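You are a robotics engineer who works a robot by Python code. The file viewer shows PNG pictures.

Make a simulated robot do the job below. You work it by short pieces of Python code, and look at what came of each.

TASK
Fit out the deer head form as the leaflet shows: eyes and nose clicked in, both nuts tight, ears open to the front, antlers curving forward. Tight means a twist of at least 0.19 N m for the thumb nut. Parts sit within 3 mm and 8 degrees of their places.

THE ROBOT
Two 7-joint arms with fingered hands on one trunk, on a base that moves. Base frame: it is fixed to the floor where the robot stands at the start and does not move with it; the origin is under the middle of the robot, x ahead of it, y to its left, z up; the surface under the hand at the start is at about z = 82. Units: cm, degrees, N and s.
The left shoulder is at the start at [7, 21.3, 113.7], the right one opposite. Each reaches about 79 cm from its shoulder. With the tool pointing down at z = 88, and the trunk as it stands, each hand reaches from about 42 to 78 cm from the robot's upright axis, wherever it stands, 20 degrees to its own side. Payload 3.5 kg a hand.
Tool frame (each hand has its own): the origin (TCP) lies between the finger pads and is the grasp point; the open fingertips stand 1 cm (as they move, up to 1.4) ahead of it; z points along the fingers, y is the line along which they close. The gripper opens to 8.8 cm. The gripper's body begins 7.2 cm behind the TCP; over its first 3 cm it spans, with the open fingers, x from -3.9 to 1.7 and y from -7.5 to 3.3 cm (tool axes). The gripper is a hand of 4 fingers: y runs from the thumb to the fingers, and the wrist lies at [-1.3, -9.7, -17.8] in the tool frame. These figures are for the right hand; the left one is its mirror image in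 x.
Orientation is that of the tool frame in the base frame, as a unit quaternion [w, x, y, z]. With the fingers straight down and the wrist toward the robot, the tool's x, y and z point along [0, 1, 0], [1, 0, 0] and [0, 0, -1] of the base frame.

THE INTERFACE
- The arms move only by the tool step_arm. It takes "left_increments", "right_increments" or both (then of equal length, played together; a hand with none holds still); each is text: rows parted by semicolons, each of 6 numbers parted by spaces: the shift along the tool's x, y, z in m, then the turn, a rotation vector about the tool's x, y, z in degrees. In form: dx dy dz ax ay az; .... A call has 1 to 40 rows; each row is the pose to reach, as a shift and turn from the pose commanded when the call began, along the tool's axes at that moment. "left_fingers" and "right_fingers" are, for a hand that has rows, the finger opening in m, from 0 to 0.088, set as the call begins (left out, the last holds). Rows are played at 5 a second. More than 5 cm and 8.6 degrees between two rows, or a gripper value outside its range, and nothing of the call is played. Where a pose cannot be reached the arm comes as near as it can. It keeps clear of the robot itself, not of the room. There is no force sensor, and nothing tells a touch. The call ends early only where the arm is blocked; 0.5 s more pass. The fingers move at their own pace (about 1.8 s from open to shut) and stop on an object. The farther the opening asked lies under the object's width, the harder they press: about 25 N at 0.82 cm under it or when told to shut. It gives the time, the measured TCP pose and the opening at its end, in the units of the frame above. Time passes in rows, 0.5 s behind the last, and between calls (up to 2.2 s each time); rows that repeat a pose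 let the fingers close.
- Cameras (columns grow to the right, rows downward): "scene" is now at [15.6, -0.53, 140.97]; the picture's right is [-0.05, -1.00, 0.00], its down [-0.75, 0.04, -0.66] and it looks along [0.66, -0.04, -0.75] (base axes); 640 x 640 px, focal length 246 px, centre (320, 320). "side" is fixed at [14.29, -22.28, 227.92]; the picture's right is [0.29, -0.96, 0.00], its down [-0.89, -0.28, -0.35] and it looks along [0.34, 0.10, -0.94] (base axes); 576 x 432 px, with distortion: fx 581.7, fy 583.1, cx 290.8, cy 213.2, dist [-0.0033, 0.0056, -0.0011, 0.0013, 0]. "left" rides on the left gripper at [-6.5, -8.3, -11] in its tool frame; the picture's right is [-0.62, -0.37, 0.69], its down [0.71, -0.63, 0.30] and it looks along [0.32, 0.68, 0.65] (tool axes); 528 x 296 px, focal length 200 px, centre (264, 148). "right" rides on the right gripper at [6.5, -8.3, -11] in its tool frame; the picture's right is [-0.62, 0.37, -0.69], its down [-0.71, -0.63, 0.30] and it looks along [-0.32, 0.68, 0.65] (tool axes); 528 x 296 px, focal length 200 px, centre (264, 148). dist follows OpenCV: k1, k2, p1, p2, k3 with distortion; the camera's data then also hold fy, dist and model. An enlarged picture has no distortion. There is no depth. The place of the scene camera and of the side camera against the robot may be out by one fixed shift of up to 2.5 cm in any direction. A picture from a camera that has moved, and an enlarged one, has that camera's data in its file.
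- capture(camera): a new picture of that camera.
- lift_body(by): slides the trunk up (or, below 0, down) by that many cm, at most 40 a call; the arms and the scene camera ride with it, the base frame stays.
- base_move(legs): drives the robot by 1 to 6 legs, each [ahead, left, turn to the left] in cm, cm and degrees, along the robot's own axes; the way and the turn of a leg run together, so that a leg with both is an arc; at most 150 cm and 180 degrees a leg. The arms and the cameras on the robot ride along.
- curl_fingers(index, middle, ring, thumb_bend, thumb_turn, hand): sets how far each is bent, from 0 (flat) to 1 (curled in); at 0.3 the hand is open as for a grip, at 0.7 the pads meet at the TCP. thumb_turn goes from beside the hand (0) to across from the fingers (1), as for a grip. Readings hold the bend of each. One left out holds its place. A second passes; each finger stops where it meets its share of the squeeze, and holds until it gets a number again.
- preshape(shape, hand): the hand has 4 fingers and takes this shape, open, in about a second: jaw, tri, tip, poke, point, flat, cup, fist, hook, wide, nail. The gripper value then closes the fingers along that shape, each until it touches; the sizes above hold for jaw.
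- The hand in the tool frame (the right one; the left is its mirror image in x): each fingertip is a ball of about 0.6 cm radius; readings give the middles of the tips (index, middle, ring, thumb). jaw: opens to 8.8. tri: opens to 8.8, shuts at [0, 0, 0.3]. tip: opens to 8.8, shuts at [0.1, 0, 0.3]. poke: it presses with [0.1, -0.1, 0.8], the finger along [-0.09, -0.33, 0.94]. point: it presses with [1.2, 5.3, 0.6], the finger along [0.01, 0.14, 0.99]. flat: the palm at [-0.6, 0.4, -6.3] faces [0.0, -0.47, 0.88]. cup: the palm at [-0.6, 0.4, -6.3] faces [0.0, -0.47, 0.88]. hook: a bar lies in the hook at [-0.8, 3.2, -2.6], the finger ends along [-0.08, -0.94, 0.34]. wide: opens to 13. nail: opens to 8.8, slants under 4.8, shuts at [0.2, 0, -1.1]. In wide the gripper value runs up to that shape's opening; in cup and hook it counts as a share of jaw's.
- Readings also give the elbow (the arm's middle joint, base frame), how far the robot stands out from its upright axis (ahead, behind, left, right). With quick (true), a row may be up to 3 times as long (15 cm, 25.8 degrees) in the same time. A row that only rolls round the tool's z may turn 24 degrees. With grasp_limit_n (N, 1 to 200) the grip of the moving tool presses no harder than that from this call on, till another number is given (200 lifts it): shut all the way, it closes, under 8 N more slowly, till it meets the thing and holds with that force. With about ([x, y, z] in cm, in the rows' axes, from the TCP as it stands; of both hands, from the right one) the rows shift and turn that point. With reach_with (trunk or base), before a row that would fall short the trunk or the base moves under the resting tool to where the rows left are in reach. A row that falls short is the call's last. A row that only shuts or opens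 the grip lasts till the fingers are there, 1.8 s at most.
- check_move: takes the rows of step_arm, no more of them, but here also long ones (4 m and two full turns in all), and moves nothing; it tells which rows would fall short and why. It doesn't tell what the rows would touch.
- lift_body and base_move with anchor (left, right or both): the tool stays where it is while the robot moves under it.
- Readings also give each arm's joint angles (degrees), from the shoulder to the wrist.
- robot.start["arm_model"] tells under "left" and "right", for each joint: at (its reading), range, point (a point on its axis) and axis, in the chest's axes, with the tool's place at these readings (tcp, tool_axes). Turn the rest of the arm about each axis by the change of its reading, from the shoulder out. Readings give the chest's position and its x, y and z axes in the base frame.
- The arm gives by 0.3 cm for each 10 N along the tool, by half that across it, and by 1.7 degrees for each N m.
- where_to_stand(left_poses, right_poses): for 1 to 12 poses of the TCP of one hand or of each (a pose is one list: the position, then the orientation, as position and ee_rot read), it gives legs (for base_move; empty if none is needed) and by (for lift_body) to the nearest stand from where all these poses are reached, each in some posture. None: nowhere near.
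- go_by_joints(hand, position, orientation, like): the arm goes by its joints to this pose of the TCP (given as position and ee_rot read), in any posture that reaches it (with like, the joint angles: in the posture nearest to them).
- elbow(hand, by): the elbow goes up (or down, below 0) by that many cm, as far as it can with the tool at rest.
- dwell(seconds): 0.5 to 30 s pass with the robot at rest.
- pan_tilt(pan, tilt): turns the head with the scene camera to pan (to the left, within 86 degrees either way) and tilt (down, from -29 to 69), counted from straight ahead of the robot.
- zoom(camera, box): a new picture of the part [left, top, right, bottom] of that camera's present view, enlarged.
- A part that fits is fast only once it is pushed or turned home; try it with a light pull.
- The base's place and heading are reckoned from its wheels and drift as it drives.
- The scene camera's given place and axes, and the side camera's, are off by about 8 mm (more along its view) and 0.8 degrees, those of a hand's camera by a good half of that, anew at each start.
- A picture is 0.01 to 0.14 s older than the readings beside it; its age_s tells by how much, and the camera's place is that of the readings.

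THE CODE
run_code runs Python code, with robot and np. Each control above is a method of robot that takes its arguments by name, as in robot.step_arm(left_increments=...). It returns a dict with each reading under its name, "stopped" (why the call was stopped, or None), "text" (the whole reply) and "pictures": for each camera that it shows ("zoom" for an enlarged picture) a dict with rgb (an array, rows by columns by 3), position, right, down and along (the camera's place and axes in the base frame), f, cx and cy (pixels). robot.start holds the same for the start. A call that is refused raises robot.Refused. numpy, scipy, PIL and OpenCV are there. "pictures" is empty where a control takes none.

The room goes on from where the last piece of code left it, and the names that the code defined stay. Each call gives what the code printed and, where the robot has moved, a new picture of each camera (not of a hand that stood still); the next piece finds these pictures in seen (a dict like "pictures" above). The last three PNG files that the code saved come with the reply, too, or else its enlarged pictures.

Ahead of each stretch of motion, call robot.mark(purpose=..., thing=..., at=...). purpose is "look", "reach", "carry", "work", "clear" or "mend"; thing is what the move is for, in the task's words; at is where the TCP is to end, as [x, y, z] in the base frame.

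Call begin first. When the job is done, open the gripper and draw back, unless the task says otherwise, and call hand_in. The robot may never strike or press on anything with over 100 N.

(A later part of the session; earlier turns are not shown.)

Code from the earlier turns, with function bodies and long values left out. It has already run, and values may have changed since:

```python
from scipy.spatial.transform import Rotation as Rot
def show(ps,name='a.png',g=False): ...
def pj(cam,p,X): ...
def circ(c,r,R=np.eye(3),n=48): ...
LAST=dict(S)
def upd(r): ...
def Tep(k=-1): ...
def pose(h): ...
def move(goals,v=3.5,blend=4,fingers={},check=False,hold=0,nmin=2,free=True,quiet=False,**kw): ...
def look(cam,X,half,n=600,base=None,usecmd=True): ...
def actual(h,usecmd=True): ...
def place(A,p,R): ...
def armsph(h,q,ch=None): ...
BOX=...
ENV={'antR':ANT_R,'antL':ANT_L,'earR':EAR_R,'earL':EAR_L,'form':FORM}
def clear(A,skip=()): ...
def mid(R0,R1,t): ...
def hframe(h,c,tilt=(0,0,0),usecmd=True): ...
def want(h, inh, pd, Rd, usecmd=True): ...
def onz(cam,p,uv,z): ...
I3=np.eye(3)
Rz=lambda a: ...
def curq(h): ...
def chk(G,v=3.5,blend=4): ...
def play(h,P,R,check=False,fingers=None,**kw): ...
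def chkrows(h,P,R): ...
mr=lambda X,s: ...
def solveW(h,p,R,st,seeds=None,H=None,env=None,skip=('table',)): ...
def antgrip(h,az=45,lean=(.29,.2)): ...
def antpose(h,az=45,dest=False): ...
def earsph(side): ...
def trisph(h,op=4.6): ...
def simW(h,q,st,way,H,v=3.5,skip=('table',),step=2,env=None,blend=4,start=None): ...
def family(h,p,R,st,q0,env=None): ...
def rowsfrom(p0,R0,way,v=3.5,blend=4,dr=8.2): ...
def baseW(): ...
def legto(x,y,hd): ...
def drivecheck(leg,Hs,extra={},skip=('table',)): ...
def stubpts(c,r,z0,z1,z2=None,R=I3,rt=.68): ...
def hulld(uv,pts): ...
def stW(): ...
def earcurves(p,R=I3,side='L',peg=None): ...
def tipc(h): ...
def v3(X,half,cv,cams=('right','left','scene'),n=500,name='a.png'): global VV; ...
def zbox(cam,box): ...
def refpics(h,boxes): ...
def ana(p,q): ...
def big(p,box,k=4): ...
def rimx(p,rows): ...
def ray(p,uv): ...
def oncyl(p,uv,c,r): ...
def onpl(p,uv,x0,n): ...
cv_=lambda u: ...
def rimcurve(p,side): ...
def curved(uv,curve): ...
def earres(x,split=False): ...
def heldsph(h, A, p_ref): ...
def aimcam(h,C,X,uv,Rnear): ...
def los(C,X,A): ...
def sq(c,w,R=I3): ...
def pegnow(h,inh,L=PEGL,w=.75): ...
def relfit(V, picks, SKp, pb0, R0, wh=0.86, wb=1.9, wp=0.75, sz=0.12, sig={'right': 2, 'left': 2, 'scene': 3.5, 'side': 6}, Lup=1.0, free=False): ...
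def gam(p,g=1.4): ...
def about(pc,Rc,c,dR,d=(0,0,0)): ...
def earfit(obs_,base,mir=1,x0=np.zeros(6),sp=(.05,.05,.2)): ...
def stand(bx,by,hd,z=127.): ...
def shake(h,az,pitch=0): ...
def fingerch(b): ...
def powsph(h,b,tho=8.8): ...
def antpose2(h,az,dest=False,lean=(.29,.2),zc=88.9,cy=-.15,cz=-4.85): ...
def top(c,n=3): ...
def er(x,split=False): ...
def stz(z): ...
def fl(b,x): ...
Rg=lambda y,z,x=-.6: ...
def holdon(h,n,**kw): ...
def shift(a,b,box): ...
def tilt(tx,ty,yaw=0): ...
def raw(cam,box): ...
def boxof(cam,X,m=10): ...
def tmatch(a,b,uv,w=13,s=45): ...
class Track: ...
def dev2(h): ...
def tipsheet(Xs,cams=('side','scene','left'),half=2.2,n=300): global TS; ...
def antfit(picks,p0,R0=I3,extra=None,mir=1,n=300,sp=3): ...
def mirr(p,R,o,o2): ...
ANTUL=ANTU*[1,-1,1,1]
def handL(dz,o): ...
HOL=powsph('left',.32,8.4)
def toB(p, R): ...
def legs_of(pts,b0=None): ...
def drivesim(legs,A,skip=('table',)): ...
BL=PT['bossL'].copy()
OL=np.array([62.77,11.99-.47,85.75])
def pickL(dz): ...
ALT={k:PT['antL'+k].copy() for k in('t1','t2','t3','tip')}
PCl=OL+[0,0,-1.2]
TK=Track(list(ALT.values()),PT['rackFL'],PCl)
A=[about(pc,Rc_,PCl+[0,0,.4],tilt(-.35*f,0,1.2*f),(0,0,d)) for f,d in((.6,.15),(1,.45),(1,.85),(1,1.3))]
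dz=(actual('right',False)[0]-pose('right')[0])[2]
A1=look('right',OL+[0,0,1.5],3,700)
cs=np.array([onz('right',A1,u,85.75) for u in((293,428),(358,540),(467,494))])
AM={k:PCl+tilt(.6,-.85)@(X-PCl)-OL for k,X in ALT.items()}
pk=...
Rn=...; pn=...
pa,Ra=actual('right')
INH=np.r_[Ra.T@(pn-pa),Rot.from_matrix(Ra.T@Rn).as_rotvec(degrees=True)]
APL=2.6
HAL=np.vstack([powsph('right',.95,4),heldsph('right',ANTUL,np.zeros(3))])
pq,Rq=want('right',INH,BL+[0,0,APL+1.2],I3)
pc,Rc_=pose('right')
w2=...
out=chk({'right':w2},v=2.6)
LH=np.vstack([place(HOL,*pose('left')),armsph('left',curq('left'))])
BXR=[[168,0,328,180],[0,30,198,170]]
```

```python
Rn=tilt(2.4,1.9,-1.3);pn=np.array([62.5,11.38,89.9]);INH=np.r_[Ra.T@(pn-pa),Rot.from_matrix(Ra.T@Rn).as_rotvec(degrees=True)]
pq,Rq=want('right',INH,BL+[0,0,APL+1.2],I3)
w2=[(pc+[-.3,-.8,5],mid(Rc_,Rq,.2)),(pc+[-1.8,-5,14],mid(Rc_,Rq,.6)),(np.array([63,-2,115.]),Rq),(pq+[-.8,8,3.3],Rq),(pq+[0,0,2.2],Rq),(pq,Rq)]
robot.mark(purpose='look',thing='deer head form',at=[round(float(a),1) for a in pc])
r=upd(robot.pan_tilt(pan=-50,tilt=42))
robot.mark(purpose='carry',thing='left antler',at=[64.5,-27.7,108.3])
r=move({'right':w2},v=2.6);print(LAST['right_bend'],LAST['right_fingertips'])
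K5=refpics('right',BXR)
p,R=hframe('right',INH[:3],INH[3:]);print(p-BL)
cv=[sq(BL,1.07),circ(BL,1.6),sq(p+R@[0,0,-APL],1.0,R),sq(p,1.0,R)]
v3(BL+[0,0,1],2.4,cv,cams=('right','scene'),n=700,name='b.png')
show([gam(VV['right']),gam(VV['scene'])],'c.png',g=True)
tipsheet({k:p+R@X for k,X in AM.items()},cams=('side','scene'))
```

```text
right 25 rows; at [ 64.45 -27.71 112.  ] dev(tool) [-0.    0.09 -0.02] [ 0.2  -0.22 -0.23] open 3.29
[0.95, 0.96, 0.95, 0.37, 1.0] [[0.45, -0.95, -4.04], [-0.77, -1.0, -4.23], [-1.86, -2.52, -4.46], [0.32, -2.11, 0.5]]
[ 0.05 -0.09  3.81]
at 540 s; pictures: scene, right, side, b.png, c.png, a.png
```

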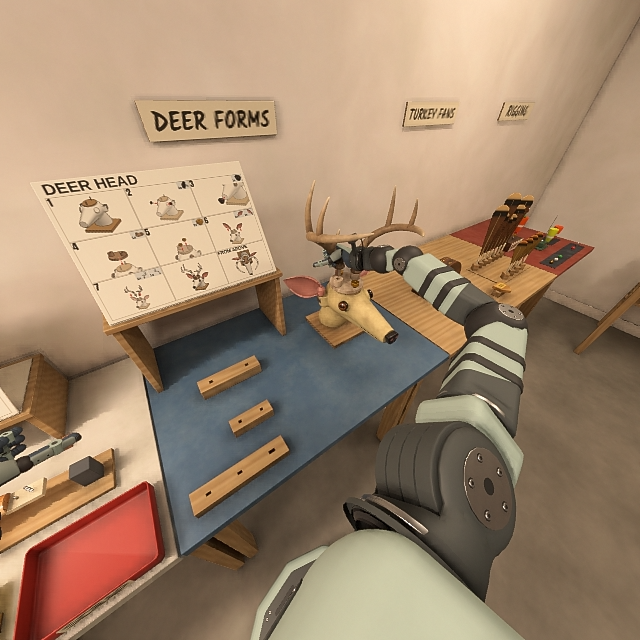

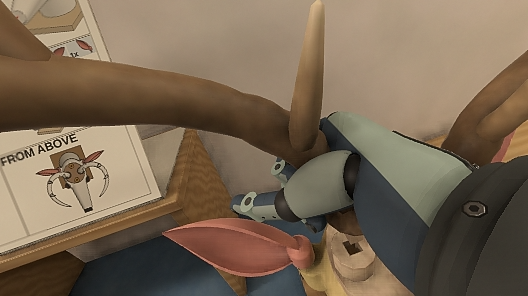

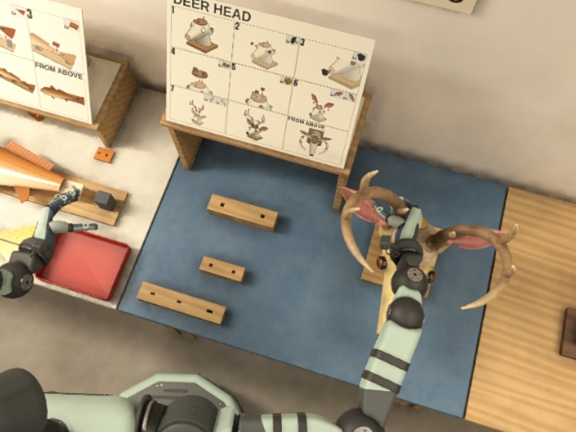

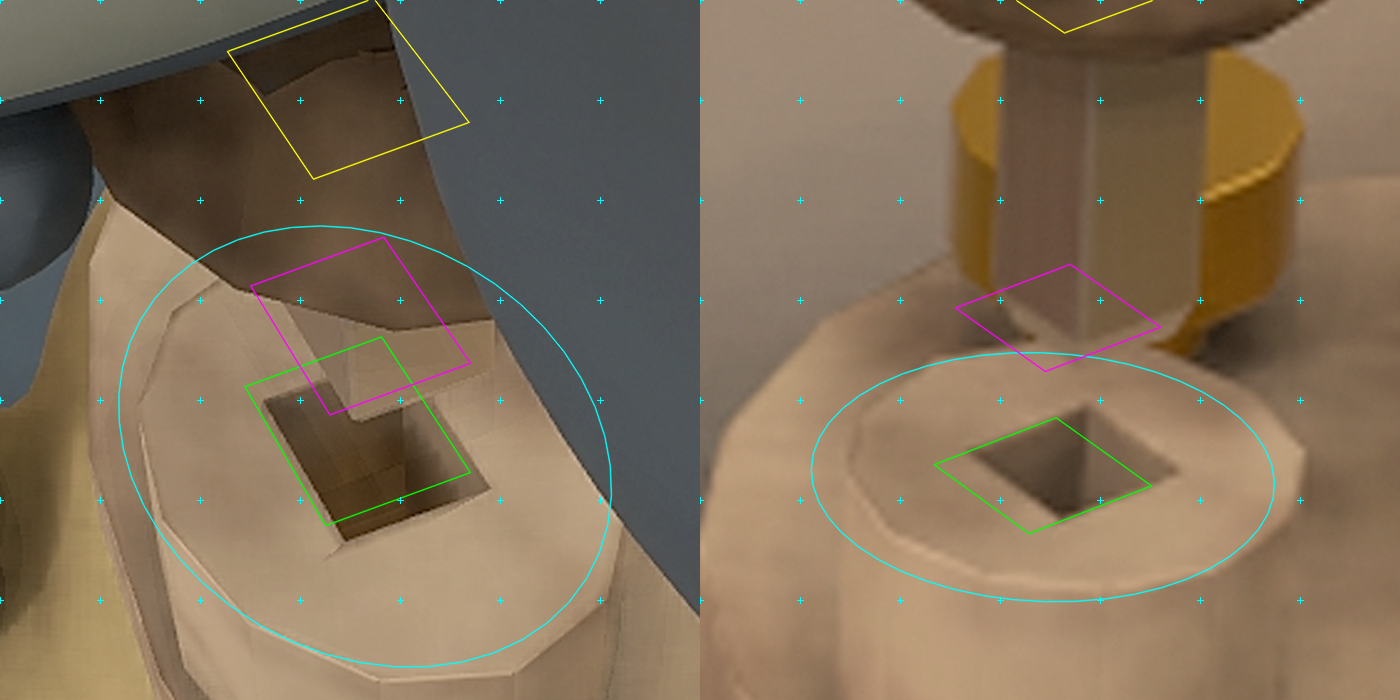

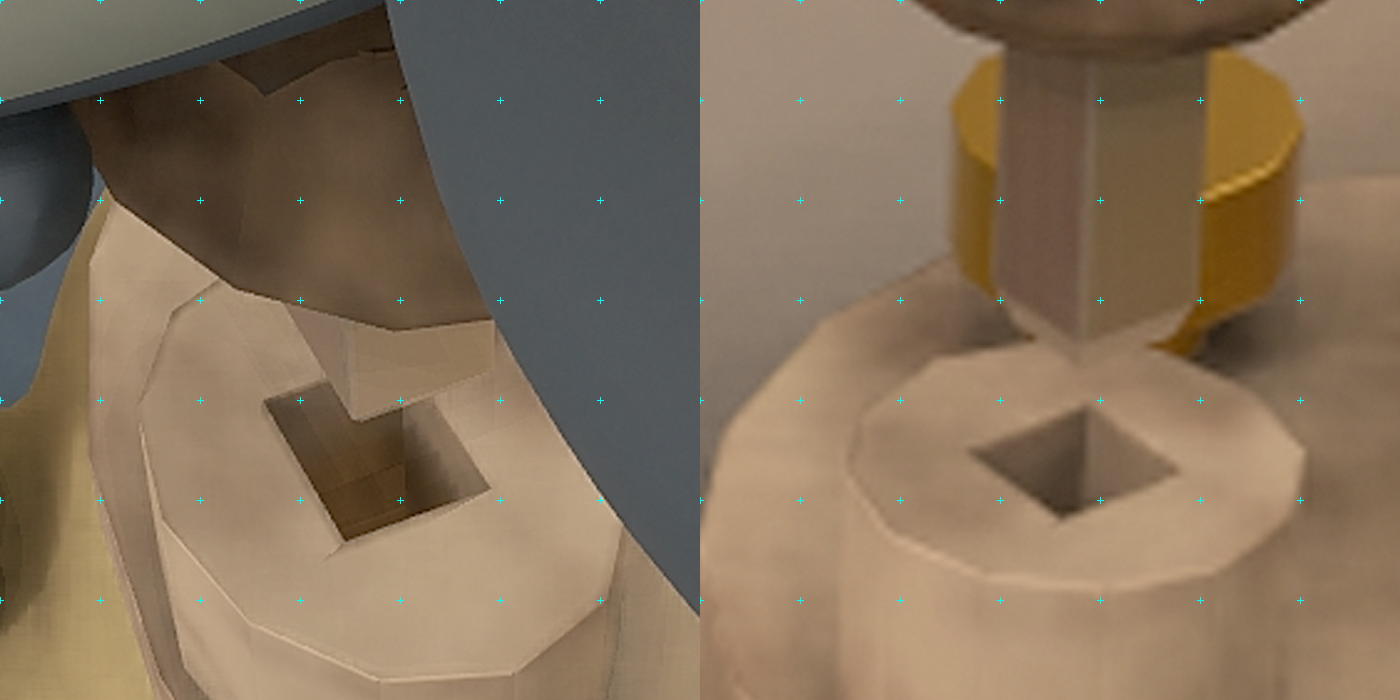

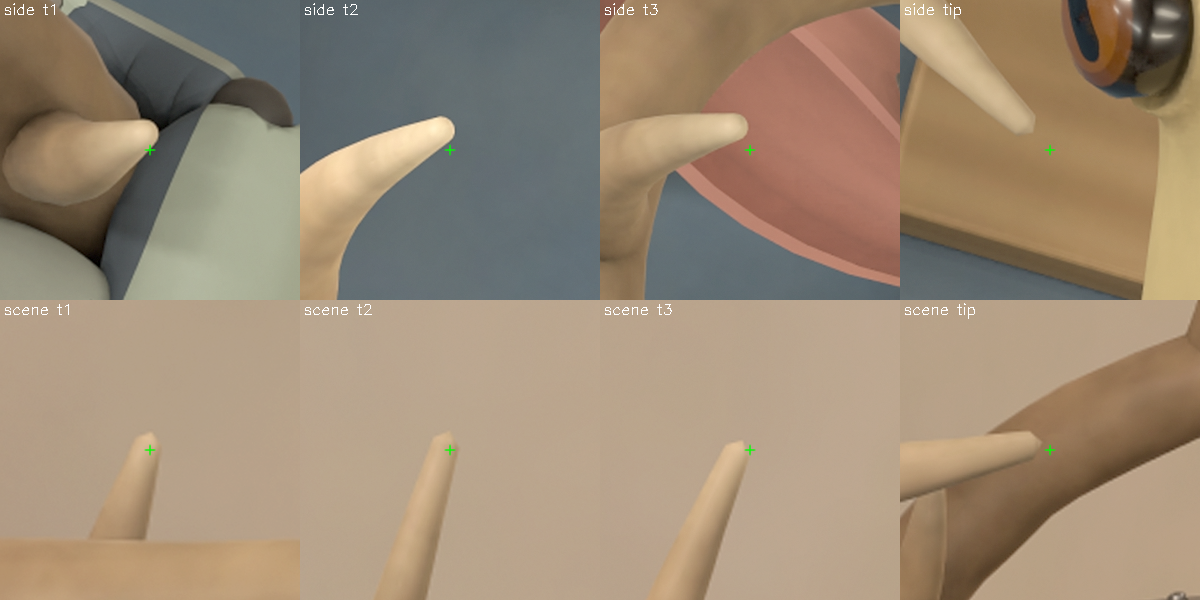

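```python
pk={'right':{'hole':{0:(262,402),3:(345,543),2:(491,489)},'peg':{3:(353,418),2:(494,369)}},
    'scene':{'hole':{0:(268,453),1:(388,404),2:(483,471),3:(361,522)},'peg':{0:(294,283),3:(383,345),2:(500,300)},'edge':{0:(304,60),3:(390,70),2:(510,60)}}}
off,x=relfit(VV,pk,BL,p+R@[0,0,-APL],R,wh=1.06,wp=1.0,sz=.3,Lup=2,sig={'right':2,'scene':2.5})
pb=BL+off;shs=x[12:14]*(300/4.4)/(700/4.8);print('scene shift in tip crops',shs)
pk={('side','t1'):(145,133),('side','t2'):(441,129),('side','t3'):(735,126),('side','tip'):(1025,123)}
pk.update({('scene',k):np.array(u)-shs for k,u in dict(t1=(148,440),t2=(446,439),t3=(738,446),tip=(1034,443)).items()})
pn,Rn,L=antfit(pk,pb+[0,0,APL],extra=lambda p,R,L:(p+R@[0,0,-L]-pb)/.08)
```

```text
peg-socket [ 0.05 -0.14  1.28] +- [0.02 0.02 0.03] turn [-0.65  0.78 -0.96] dims [1.08 1.9  0.99 0.2 ] rms 0.46
[ 0.4  0.4 -0.2 -0.3 -0.6 -0.2  0.1  0.3  0.3 -0.2 -0.8 -0.4  0.2  0.2  0.8  0.7  0.4 -0.4  0.3 -0.2 -0.3 -0.1 -0.6  0.2  0.8 -1.1  0.2  0.  -0.1  0.3 -0.5
  0.6 -0.9  0.6  0.  -0.2  0.2]
scene shift in tip crops [15.26 -6.04]
origin [ 60.81 -32.96 110.05] lean +x 0.22 +y 0.45 yaw -0.91 L 2.57 +- [0.06 0.06 0.06 0.19 0.18 0.24 0.1 ]
[ 0.   1.   0.1 -0.2 -0.1 -0.4  0.2  0.8  0.9 -0.1 -0.7  0.6 -0.6 -0.6  0.1 -0.2  1.   0.5  0.   0.   0.  -0.   0.3]
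at 540 s; pictures: none, as the robot has not moved
```

```python
pc,Rc_=pose('right');dR=tilt(-.3,-.4,.9)
A=[about(pc,Rc_,pb,mid(I3,dR,f),(-.05*f,.14*f,-d)) for f,d in((.7,.3),(1,.65),(1,.95),(1,1.3),(1,1.75),(1,2.2))]
r=play('right',np.array([a[0] for a in A]),np.array([a[1] for a in A]));GC=BL+[.4,.4,5];dev2('right')
pe=BL+[0,0,1.28-2.2]
v3(BL+[0,0,1.2],2.6,[sq(BL,1.07),sq(pe+[0,0,APL],1.0)],cams=('scene',),n=600,name='b.png')
tipsheet({k:pe+X+[0,0,APL] for k,X in AM.items()},cams=('side','scene'))
```

```text
right 6 rows 1.5 s; at [ 64.3  -27.56 109.86] yaw -34 dev [ 0.19  0.05 -0.1 ] [-0.21 -0.13 -0.21] open 3.29 q [122.  96.  60.  81.  20. -13. -24.]
hand off at grip [-0.   -0.06  0.17] lean +x -0.16 +y 0.22 yaw -0.19 bend [0.95, 0.96, 0.95, 0.37, 1.0]
at 542 s; pictures: scene, right, side, b.png, a.png
```

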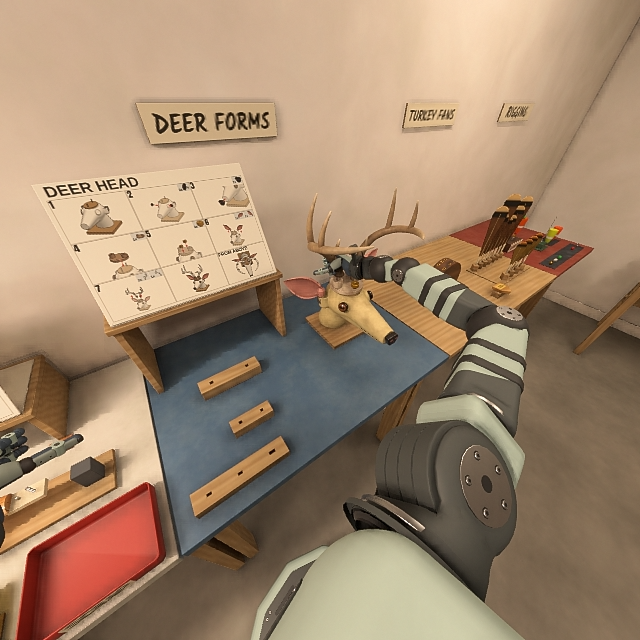

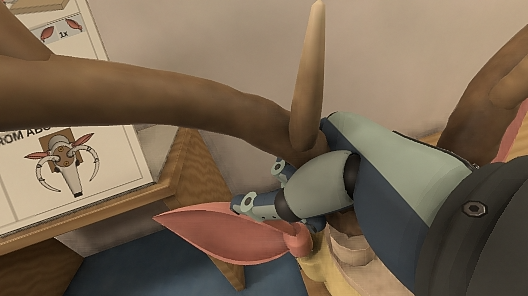

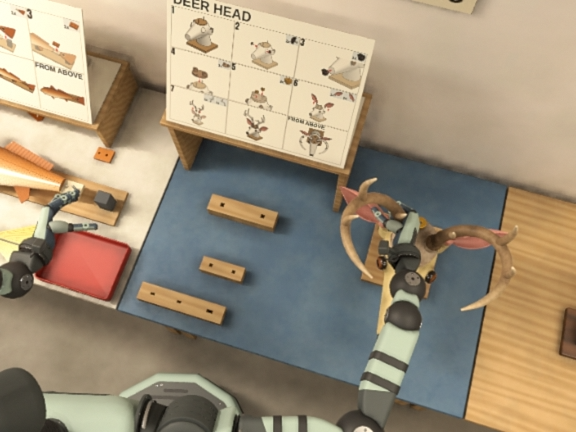

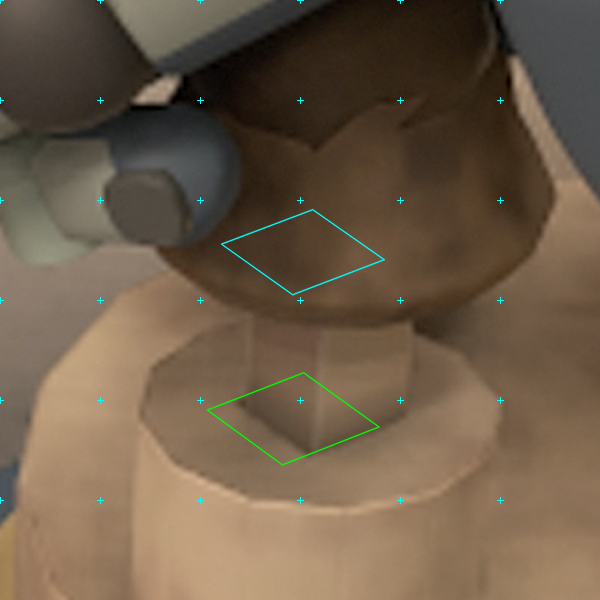

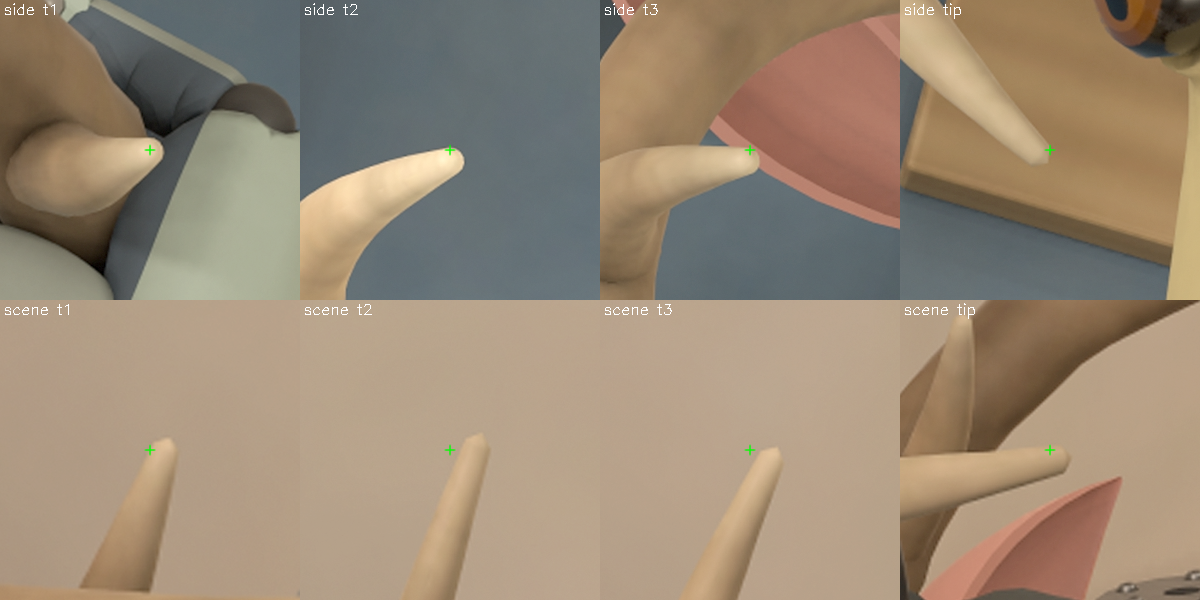

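```python
robot.mark(purpose='work',thing='left antler',at=[64.3,-27.6,107.9])
pc,Rc_=pose('right')
r=play('right',np.array([pc+[0,0,-d] for d in(.35,.75,1.15,1.5,1.8,2.05)]),np.array([Rc_]*6));GC=BL+[.4,.4,3.2];dev2('right')
v3(BL+[0,0,.6],3,[circ(BL,1.6)],cams=('scene',),n=600,name='b.png')
tipsheet({k:BL+X for k,X in AM.items()},cams=('side','scene'))
```

```text
right 6 rows 1.4 s; at [ 64.3  -27.56 107.81] yaw -34 dev [ 0.29 -0.06 -0.11] [-0.29 -0.18 -0.27] open 3.33 q [120.  96.  57.  80.  14. -13. -24.]
hand off at grip [-0.05 -0.01  0.31] lean +x -0.18 +y 0.38 yaw -0.21 bend [0.95, 0.96, 0.95, 0.37, 1.0]
at 543 s; pictures: scene, right, side, b.png, a.png
```

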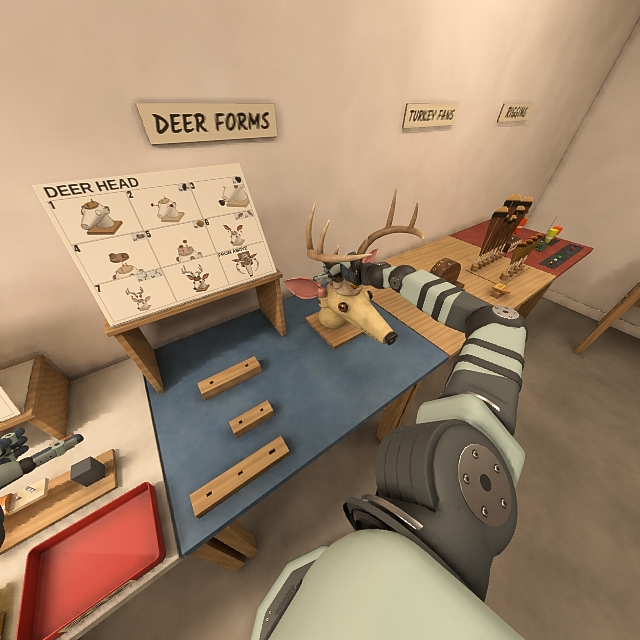

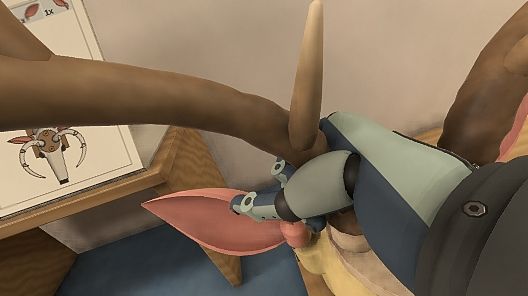

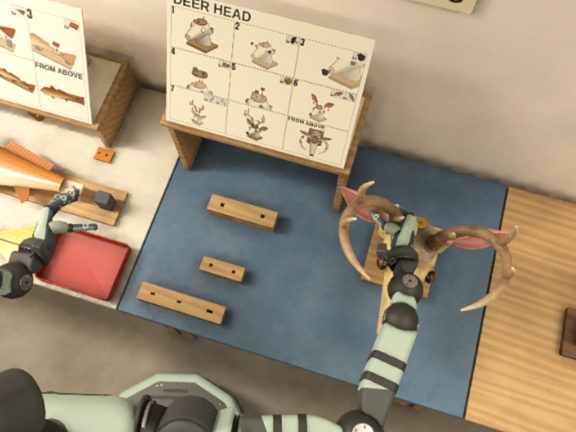

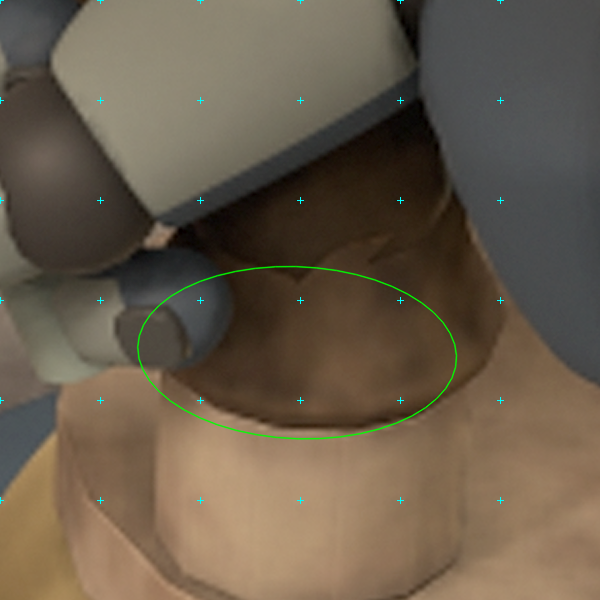

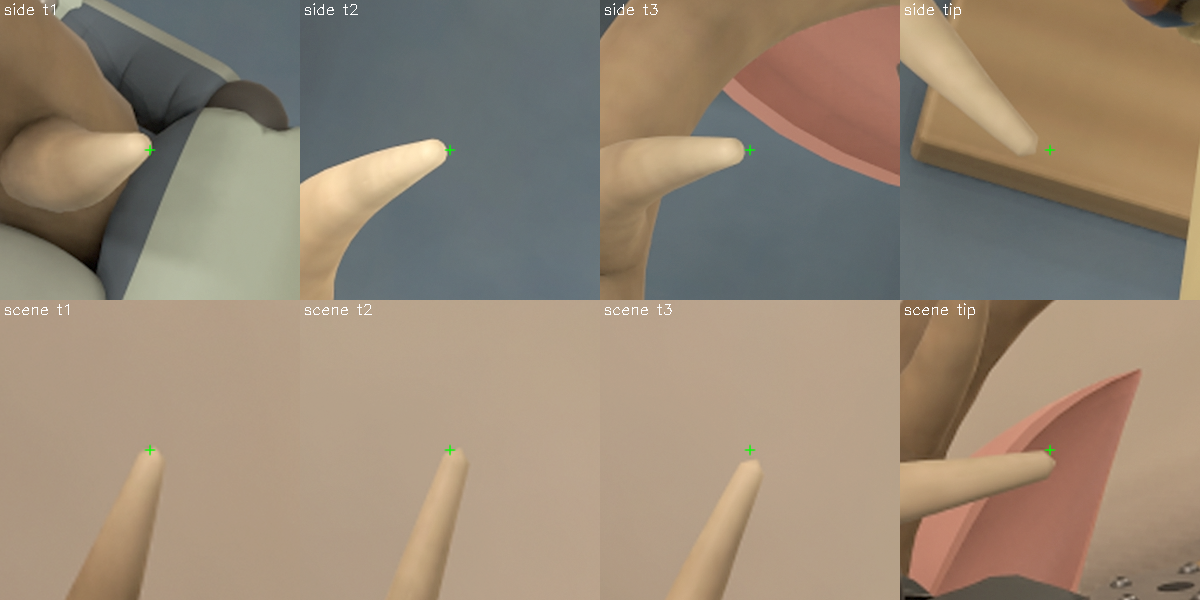

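```python
import inspect
print(pose('right'), actual('right'))
print(ENV.keys())
print(LAST.keys())
```

```text
(array([ 64.3 , -27.56, 107.81]), array([[ 0.2 ,  0.83,  0.53],
       [ 0.35, -0.56,  0.75],
       [ 0.91,  0.04, -0.4 ]])) (array([ 64.28, -27.58, 107.98]), array([[ 0.2 ,  0.82,  0.53],
       [ 0.36, -0.57,  0.74],
       [ 0.91,  0.04, -0.41]]))
dict_keys(['earL', 'form', 'plate', 'earR', 'antR'])
dict_keys(['stopped', 'text', 'time', 'left_position', 'left_ee_rot', 'left_opening', 'left_shape', 'left_bend', 'left_fingertips', 'left_joint angles', 'left_elbow', 'right_position', 'right_ee_rot', 'right_opening', 'right_shape', 'right_bend', 'right_fingertips', 'right_joint angles', 'right_elbow', 'trunk travel left (down, up)', 'robot x, y, heading', 'stands out', 'chest position', 'chest axes', 'head pan, tilt', 'pictures', 'arm_model', "left joints allow a turn about the tool's z of", "right joints allow a turn about the tool's z of", 'taken', 'stopped in row 2 (right hand)', 'stopped in row 3 (right hand)'])
at 543 s; pictures: none, as the robot has not moved
```

```python
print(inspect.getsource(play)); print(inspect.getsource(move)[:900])
print(LAST['right_bend'], LAST['right_fingertips'], LAST['right_opening'])
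print(np.round(ANTUL,1))
print(np.round(ENV['antR'],1))
print(stW(), baseW(), curq('right'))
print(BOX)
```

```text
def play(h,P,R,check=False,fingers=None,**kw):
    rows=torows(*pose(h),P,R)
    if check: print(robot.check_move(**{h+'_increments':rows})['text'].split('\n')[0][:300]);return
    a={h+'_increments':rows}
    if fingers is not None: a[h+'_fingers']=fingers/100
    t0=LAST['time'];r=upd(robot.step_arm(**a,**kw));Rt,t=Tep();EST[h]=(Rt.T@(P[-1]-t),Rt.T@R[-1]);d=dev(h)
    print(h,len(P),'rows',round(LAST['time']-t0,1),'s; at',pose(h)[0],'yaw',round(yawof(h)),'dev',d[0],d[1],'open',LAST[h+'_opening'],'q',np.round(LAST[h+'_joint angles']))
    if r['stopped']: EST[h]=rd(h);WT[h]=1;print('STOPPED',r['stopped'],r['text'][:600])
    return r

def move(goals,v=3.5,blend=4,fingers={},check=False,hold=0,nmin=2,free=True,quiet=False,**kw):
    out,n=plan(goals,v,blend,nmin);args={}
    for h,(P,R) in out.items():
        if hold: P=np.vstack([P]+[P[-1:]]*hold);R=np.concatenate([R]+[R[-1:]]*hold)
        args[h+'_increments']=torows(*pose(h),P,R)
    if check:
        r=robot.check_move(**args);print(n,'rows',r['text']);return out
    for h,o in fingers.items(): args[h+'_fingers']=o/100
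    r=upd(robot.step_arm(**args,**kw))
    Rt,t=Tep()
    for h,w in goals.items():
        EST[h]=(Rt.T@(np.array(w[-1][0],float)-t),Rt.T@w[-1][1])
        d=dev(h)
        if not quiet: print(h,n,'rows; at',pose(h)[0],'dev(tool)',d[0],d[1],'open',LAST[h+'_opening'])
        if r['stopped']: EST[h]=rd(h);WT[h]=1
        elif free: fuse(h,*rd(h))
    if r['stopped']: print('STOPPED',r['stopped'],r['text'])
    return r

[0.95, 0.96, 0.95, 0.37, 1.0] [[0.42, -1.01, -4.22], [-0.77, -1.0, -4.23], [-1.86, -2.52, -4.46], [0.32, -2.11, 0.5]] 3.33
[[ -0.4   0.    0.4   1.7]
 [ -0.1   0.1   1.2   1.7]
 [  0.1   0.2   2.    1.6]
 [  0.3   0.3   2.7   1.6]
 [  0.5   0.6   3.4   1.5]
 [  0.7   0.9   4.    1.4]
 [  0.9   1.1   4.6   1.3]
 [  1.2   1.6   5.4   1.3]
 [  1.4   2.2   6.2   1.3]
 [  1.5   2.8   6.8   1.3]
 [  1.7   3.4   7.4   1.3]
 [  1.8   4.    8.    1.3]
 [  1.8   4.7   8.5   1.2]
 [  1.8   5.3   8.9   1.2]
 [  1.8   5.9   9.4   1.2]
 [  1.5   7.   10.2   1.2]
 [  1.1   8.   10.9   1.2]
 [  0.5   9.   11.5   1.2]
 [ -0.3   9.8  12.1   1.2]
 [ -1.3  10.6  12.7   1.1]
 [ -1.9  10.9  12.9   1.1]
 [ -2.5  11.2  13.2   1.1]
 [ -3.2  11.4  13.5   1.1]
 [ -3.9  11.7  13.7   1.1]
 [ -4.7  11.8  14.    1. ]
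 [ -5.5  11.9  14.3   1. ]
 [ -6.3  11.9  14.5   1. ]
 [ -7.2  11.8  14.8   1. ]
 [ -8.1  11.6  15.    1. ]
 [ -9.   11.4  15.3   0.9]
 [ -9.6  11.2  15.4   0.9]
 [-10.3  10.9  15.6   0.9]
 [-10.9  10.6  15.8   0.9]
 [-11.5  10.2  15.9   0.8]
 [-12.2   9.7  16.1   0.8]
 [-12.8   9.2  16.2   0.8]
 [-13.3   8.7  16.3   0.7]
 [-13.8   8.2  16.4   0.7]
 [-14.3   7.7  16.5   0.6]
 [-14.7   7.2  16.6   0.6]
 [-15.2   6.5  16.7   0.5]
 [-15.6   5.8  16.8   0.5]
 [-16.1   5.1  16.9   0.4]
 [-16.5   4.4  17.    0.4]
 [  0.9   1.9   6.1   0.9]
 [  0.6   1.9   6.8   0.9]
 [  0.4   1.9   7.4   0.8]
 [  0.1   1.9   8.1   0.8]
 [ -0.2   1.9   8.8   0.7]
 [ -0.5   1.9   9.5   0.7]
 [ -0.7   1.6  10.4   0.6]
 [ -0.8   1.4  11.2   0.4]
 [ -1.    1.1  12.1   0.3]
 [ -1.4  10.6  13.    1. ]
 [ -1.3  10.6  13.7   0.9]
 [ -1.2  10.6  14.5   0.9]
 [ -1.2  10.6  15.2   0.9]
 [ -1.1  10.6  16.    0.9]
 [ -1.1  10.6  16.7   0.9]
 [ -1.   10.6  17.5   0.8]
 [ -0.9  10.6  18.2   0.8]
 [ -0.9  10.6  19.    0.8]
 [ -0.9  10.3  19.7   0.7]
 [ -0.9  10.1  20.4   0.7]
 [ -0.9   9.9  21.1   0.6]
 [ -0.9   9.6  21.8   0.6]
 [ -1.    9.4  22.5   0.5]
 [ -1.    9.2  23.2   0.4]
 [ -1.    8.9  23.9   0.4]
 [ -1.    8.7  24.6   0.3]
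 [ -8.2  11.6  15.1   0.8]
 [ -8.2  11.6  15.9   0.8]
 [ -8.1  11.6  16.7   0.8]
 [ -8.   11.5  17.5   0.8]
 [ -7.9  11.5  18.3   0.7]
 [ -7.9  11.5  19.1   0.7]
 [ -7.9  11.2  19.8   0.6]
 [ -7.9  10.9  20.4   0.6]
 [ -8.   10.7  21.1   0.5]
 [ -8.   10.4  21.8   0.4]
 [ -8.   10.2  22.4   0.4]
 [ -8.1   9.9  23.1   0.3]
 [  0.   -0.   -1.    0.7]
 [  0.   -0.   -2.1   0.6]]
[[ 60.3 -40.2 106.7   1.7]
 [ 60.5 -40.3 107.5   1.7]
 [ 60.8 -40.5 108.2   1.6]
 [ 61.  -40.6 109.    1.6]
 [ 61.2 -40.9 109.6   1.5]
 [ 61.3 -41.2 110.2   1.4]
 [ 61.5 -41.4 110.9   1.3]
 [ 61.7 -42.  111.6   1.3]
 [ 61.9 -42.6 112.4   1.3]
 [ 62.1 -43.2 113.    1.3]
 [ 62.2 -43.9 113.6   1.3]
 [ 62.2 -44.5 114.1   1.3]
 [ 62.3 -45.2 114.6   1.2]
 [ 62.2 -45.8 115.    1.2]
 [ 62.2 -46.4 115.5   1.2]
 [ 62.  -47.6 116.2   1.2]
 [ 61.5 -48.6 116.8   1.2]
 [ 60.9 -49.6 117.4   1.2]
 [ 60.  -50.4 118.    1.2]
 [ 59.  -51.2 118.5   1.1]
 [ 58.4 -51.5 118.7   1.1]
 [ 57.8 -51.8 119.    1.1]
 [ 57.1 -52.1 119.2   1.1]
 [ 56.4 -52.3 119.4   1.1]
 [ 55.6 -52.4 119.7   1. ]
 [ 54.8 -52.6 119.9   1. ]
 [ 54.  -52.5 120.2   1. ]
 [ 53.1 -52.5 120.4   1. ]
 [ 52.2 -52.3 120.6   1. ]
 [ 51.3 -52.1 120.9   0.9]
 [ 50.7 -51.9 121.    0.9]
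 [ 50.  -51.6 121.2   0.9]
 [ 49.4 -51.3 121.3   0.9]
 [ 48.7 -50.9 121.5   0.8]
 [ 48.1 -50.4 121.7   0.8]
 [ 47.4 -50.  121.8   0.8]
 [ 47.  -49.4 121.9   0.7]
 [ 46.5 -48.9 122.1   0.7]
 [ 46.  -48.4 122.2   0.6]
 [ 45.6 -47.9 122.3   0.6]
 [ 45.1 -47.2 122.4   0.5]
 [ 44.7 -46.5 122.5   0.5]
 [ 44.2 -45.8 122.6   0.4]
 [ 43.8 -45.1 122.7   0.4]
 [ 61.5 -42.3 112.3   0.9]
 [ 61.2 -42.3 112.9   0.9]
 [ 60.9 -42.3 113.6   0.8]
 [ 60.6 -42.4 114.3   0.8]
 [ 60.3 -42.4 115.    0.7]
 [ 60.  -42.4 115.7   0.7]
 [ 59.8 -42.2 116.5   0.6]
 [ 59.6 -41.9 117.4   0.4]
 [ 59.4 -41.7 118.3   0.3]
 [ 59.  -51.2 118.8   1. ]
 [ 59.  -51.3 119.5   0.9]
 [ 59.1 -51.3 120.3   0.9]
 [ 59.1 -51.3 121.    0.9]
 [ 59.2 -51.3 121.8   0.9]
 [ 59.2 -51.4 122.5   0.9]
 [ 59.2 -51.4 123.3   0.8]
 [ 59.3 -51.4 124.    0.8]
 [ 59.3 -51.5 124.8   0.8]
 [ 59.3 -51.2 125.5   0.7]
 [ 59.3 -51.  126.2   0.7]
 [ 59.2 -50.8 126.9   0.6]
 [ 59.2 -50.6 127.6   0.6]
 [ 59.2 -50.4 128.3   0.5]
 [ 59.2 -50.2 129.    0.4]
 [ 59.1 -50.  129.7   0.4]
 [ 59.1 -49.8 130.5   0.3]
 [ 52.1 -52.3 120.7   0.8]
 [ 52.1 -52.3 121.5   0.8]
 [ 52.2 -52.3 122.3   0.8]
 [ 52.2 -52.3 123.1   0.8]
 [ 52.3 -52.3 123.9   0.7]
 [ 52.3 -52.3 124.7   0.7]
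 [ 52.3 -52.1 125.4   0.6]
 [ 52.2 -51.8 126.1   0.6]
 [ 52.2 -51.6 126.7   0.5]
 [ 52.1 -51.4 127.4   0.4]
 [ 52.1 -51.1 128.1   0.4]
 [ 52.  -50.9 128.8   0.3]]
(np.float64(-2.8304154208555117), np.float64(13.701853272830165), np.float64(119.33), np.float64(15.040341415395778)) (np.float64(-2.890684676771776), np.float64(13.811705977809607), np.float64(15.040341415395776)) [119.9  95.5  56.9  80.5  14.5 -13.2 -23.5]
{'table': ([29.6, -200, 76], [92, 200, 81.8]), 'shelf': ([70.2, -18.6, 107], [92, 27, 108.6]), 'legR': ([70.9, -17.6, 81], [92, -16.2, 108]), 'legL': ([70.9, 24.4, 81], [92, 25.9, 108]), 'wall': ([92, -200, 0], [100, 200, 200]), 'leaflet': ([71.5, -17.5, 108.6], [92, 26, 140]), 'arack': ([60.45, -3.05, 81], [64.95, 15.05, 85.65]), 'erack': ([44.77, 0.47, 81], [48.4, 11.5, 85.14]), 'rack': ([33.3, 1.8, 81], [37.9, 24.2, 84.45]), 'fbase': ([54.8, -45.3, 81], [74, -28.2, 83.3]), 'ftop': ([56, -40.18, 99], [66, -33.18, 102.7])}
at 543 s; pictures: none, as the robot has not moved
```

```python
ENV['antL']=ANTUL[:-2]+np.r_[BL,0]
pS,RS=pose('right');pS=pS+[0,0,.3]
bk=-RS@np.array([0,1.3,7.8])/7.9
print(pS,bk)
for b in (.95,.85,.75,.65,.55,.45,.35,.3):
    H=powsph('right',b,8.4)
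    for d in (0,1.1):
        c=clear(place(H,pS+bk*d+[0,0,.6*(d>0)],RS),('table',))
        print(b,d,{k:round(float(v),1) for k,v in c.items() if v<3})
HOR=powsph('right',.3,8.4)
p1=pS+[0,0,.7]+1.1*bk
for d in np.arange(0,10,1.):
    c=clear(place(HOR,p1+bk*d,RS),('table',));print(d,np.round(p1+bk*d,1),{k:round(float(v),1) for k,v in c.items() if v<4})
```

```text
[ 64.3  -27.56 108.11] [-0.66 -0.65  0.39]
0.95 0 {'plate': 1.1, 'antL': -1.1}
0.95 1.1 {'plate': 1.3, 'antR': 2.5, 'antL': -1.0}
0.85 0 {'earL': 2.8, 'plate': 1.1, 'antL': -1.1}
0.85 1.1 {'plate': 1.5, 'antR': 2.5, 'antL': -0.3}
0.75 0 {'earL': 1.1, 'plate': 1.1, 'antL': -1.1}
0.75 1.1 {'earL': 2.6, 'plate': 1.8, 'antR': 2.5, 'antL': -0.2}
0.65 0 {'earL': 1.2, 'plate': 1.1, 'antL': -1.1}
0.65 1.1 {'earL': 2.2, 'plate': 2.0, 'antR': 2.5, 'antL': -0.1}
0.55 0 {'earL': 2.0, 'plate': 1.1, 'antL': -1.1}
0.55 1.1 {'earL': 2.7, 'plate': 2.2, 'antR': 2.5, 'antL': 0.1}
0.45 0 {'earL': 3.0, 'plate': 1.1, 'antL': -1.1}
0.45 1.1 {'plate': 2.4, 'antR': 2.5, 'antL': 0.1}
0.35 0 {'form': 2.9, 'plate': 1.1, 'antL': -1.1}
0.35 1.1 {'plate': 2.4, 'antR': 2.5, 'antL': 0.1}
0.3 0 {'form': 2.9, 'plate': 1.1, 'antL': -1.1}
0.3 1.1 {'plate': 2.4, 'antR': 2.5, 'antL': 0.1}
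0.0 [ 63.6 -28.3 109.2] {'form': 3.3, 'plate': 2.5, 'antR': 2.5, 'antL': 0.1}
1.0 [ 62.9 -28.9 109.6] {'form': 3.3, 'plate': 3.0, 'antR': 2.0, 'antL': 0.9}
2.0 [ 62.3 -29.6 110. ] {'form': 3.3, 'plate': 3.3, 'antR': 1.7, 'antL': 1.3}
3.0 [ 61.6 -30.2 110.4] {'form': 3.4, 'plate': 3.4, 'antR': 1.6, 'antL': 1.6}
4.0 [ 60.9 -30.9 110.8] {'form': 3.4, 'plate': 3.4, 'antR': 1.3, 'antL': 1.8}
5.0 [ 60.3 -31.5 111.2] {'form': 3.5, 'plate': 3.4, 'antR': 1.1, 'antL': 1.7}
6.0 [ 59.6 -32.1 111.6] {'form': 3.9, 'plate': 3.6, 'antR': 0.9, 'antL': 1.8}
7.0 [ 59.  -32.8 112. ] {'plate': 3.9, 'antR': 0.7, 'antL': 2.1}
8.0 [ 58.3 -33.4 112.4] {'plate': 3.9, 'antR': 0.7, 'antL': 2.6}
9.0 [ 57.7 -34.1 112.8] {'plate': 4.0, 'antR': 0.6, 'antL': 3.2}
at 543 s; pictures: none, as the robot has not moved
```

```python
from scipy.optimize import minimize
def mc(p,R,H=HOR):
    c=clear(place(H,p,R),('table','wall','leaflet','shelf','legR','legL','arack','erack','rack'));return c
xs=[62.2,61,59.5,58,56.5,55,53,51,48,45,42,39,36,33]
prev=np.array([-29.3,110,0,0.]);PATH=[]
for x in xs:
    def f(v):
        c=mc(np.array([x,v[0],v[1]]),Rz(v[2])@RS);m=np.array(list(c.values()))
        return np.log(np.exp(-2*np.minimum(m,4)).sum())/2+0.02*(v[0]-prev[0])**2+0.05*(v[1]-prev[1])**2+0.004*(v[2]-prev[2])**2
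    s=minimize(f,prev[:3],method='Nelder-Mead',options=dict(xatol=.05,fatol=.005,initial_simplex=prev[:3]+np.vstack([np.zeros(3),np.diag([-1,1,-4])])));prev=s.x
    c=mc(np.array([x,*s.x[:2]]),Rz(s.x[2])@RS);print(x,np.round(s.x,1),{k:round(float(v),1) for k,v in c.items() if v<4});PATH.append((np.array([x,*s.x[:2]]),Rz(s.x[2])@RS))
```

```text
62.2 [-30.3 112.7  -2.5] {'antR': 2.8, 'antL': 2.6}
61 [-31.3 114.3  -5.4] {'antR': 3.0, 'antL': 2.8}
59.5 [-31.3 116.4  -5.2] {'antR': 3.2, 'antL': 3.1}
58 [-31.9 116.5  -5.4] {'antR': 3.1, 'antL': 2.9}
56.5 [-32.6 116.8  -7.6] {'antR': 3.2, 'antL': 3.1}
55 [-33.  117.1  -9.6] {'antR': 3.7, 'antL': 3.6}
53 [-33.  117.1  -9.6] {}
51 [-33.  117.1  -9.6] {}
48 [-33.  117.1  -9.6] {}
45 [-33.  117.1  -9.6] {}
42 [-33.  117.1  -9.6] {}
39 [-33.  117.1  -9.6] {}
36 [-33.  117.1  -9.6] {}
33 [-33.  117.1  -9.6] {}
at 543 s; pictures: none, as the robot has not moved
```

```python
robot.mark(purpose='clear',thing='left antler',at=[round(float(v),1) for v in (Tep()[0].T@(np.array([37,-32,115.])-Tep()[1]))])
up=np.array([0,0,1.])
P=np.array([pS,pS,pS,pS+.3*up+.2*bk,pS+.6*up+.5*bk,pS+.7*up+.8*bk,pS+.7*up+1.1*bk]);R=np.array([RS]*len(P))
print(chkrows('right',P,R))
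r=play('right',P,R,fingers=8.4)
print(LAST['right_bend'],LAST['right_fingertips'])
```

```text
every row is in reach
right 7 rows 1.9 s; at [ 63.58 -28.27 109.24] yaw -34 dev [ 0.01  0.03 -0.06] [-0.08  0.04 -0.13] open 8.62 q [121.  97.  60.  81.  20. -14. -26.]
[0.32, 0.32, 0.32, 0.33, 0.97] [[0.47, 4.64, 0.34], [-0.98, 4.8, 0.33], [-2.32, 4.78, 0.02], [-0.05, -5.07, 0.11]]
at 545 s; pictures: scene, right, side
```

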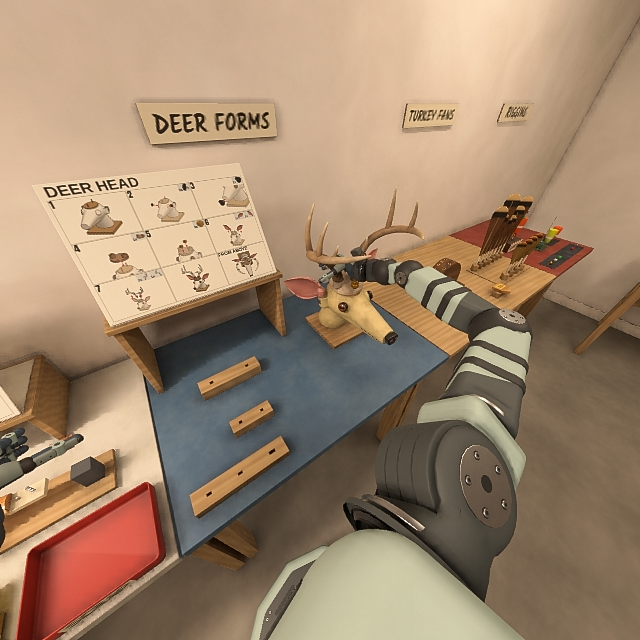

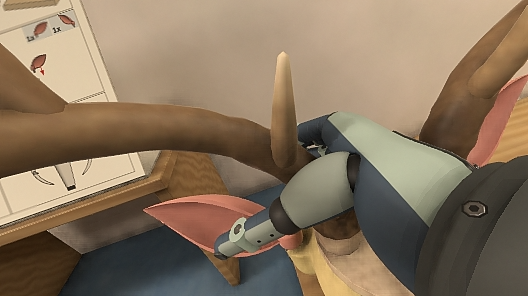

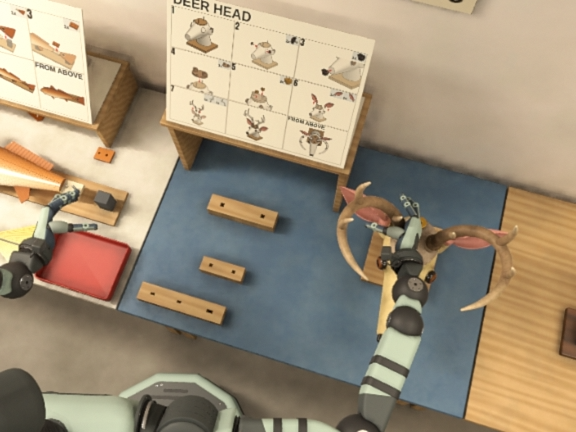

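```python
print(AM.keys())
Xs={k:BL+v for k,v in AM.items()}
tipsheet(Xs,cams=('side','scene'))
p0,R0=pose('right')
way=[(p0+bk*2.2+[0,0,.5],RS),(np.array([59.3,-31.9,113.6]),Rz(-3)@RS),(np.array([55.5,-33.3,116]),Rz(-8)@RS),(np.array([47,-33.8,116.5]),Rz(-12)@RS),(np.array([38,-32.5,116]),Rz(-15)@RS)]
q=simW('right',curq('right'),stW(),way,HOR,v=2.5,step=1,start=(p0,R0),blend=2)
chk({'right':way},v=2.5,blend=2)
```

```text
dict_keys(['t1', 't2', 't3', 'tip'])
  1 [ 63. -29. 110.] [121.  97.  61.  80.  20. -15. -26.] err 0.0 mg 49 elb [ 16. -34. 117.] hand antL 0.9 arm antR 6.3
  2 [ 62. -30. 111.] [121.  99.  65.  81.  25. -15. -28.] err 0.0 mg 48 elb [ 16. -34. 117.] hand antL 1.6 arm antR 5.4
  3 [ 61. -31. 112.] [122. 102.  71.  83.  31. -13. -29.] err 0.0 mg 45 elb [ 14. -34. 117.] hand antL 1.7 arm antR 4.4
  4 [ 59. -32. 114.] [122. 105.  76.  85.  36. -11. -30.] err 0.0 mg 42 elb [ 13. -34. 116.] hand antL 2.1 arm antR 3.7
  5 [ 57. -33. 115.] [122. 109.  81.  89.  41.  -8. -30.] err 0.0 mg 38 elb [ 11. -34. 115.] hand antL 2.4 arm antR 4.5
  6 [ 55. -33. 116.] [121. 112.  86.  93.  45.  -5. -29.] err 0.0 mg 35 elb [ 10. -34. 115.] hand antL 3.3 arm antR 6.0
  7 [ 53. -33. 116.] [121. 116.  89.  98.  47.  -4. -28.] err 0.0 mg 31 elb [  8. -34. 114.] hand antL 4.4 arm antR 8.2
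  8 [ 50. -34. 116.] [120. 121.  93. 103.  49.  -3. -26.] err 0.0 mg 26 elb [  6. -34. 113.] hand antL 5.5 arm antR 10.4
  9 [ 48. -34. 116.] [119. 125.  96. 107.  51.  -3. -25.] err 0.0 mg 22 elb [  4. -33. 113.] hand antR 5.0 arm antR 12.8
  10 [ 45. -34. 116.] [118. 129.  98. 111.  53.  -4. -24.] err 0.0 mg 18 elb [  2. -33. 112.] hand antR 5.5 arm antR 15.2
  11 [ 43. -33. 116.] [118. 133. 101. 115.  54.  -4. -23.] err 0.0 mg 14 elb [ -1. -32. 111.] hand antR 6.6 arm antR 17.7
  12 [ 41. -33. 116.] [117. 138. 103. 119.  55.  -5. -21.] err 0.0 mg 9 elb [ -3. -31. 111.] hand antR 7.6 arm antR 20.2
  13 [ 39. -33. 116.] [117. 141. 105. 122.  56.  -7. -21.] err 0.0 mg 6 elb [ -4. -30. 110.] hand antR 8.5 arm antL 22.1
  14 [ 38. -32. 116.] [117. 143. 106. 123.  56.  -7. -21.] err 0.0 mg 4 elb [ -5. -30. 110.] hand antR 9.1 arm antL 22.8
14 rows: every row is in reach
at 545 s; pictures: scene, side, a.png
```

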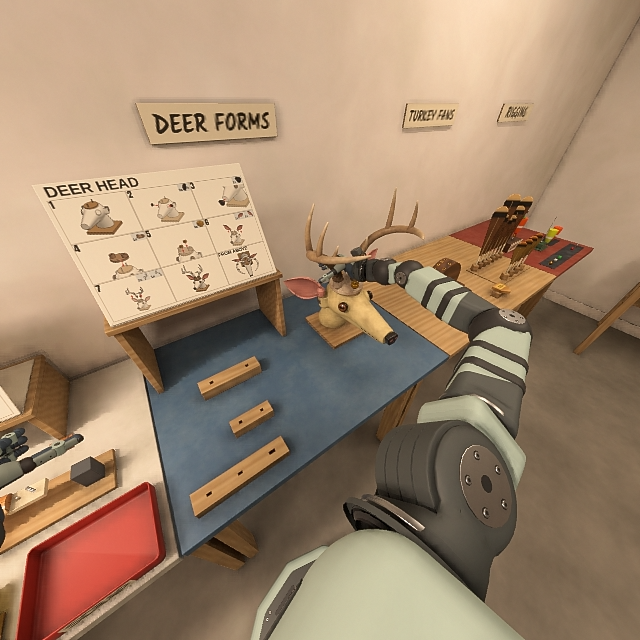

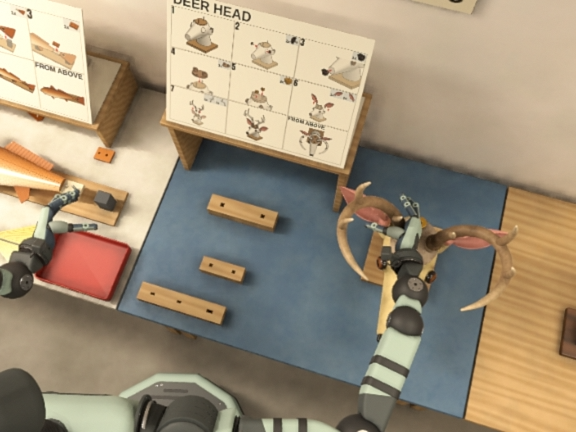

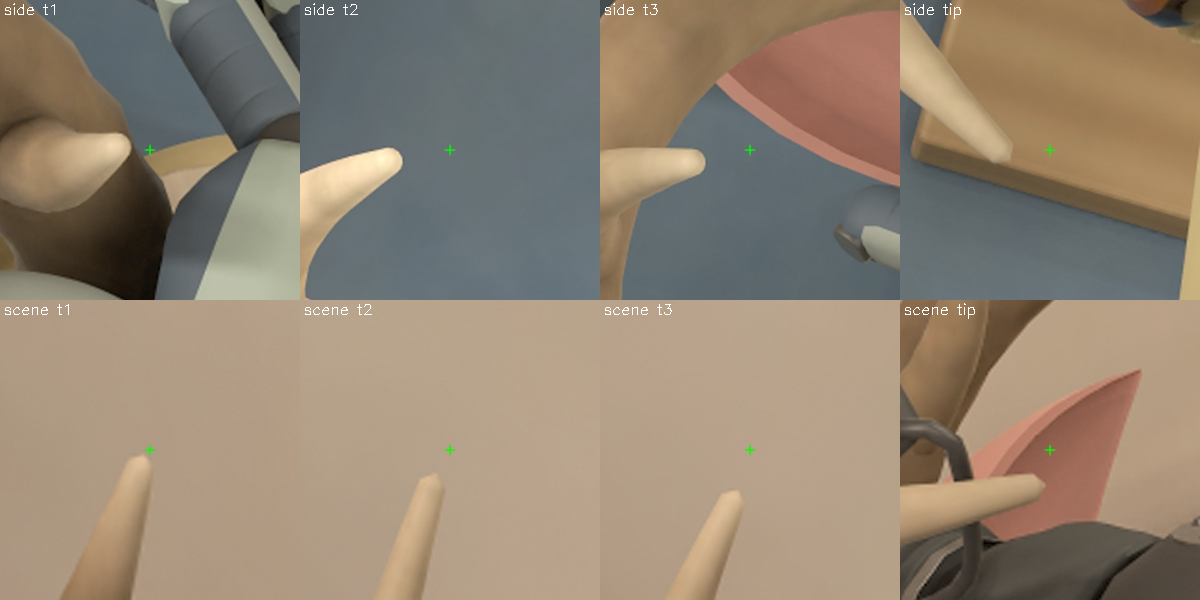

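```python
r=move({'right':way},v=2.5,blend=2)
print(curq('right'))
```

```text
right 14 rows; at [ 38.  -32.5 116. ] dev(tool) [-0.06  0.01 -0.09] [ 0.25 -0.17  0.03] open 8.17
[120.1 141.7 107.6 121.8  60.9  -7.5 -21.3]
at 549 s; pictures: scene, right, side
```

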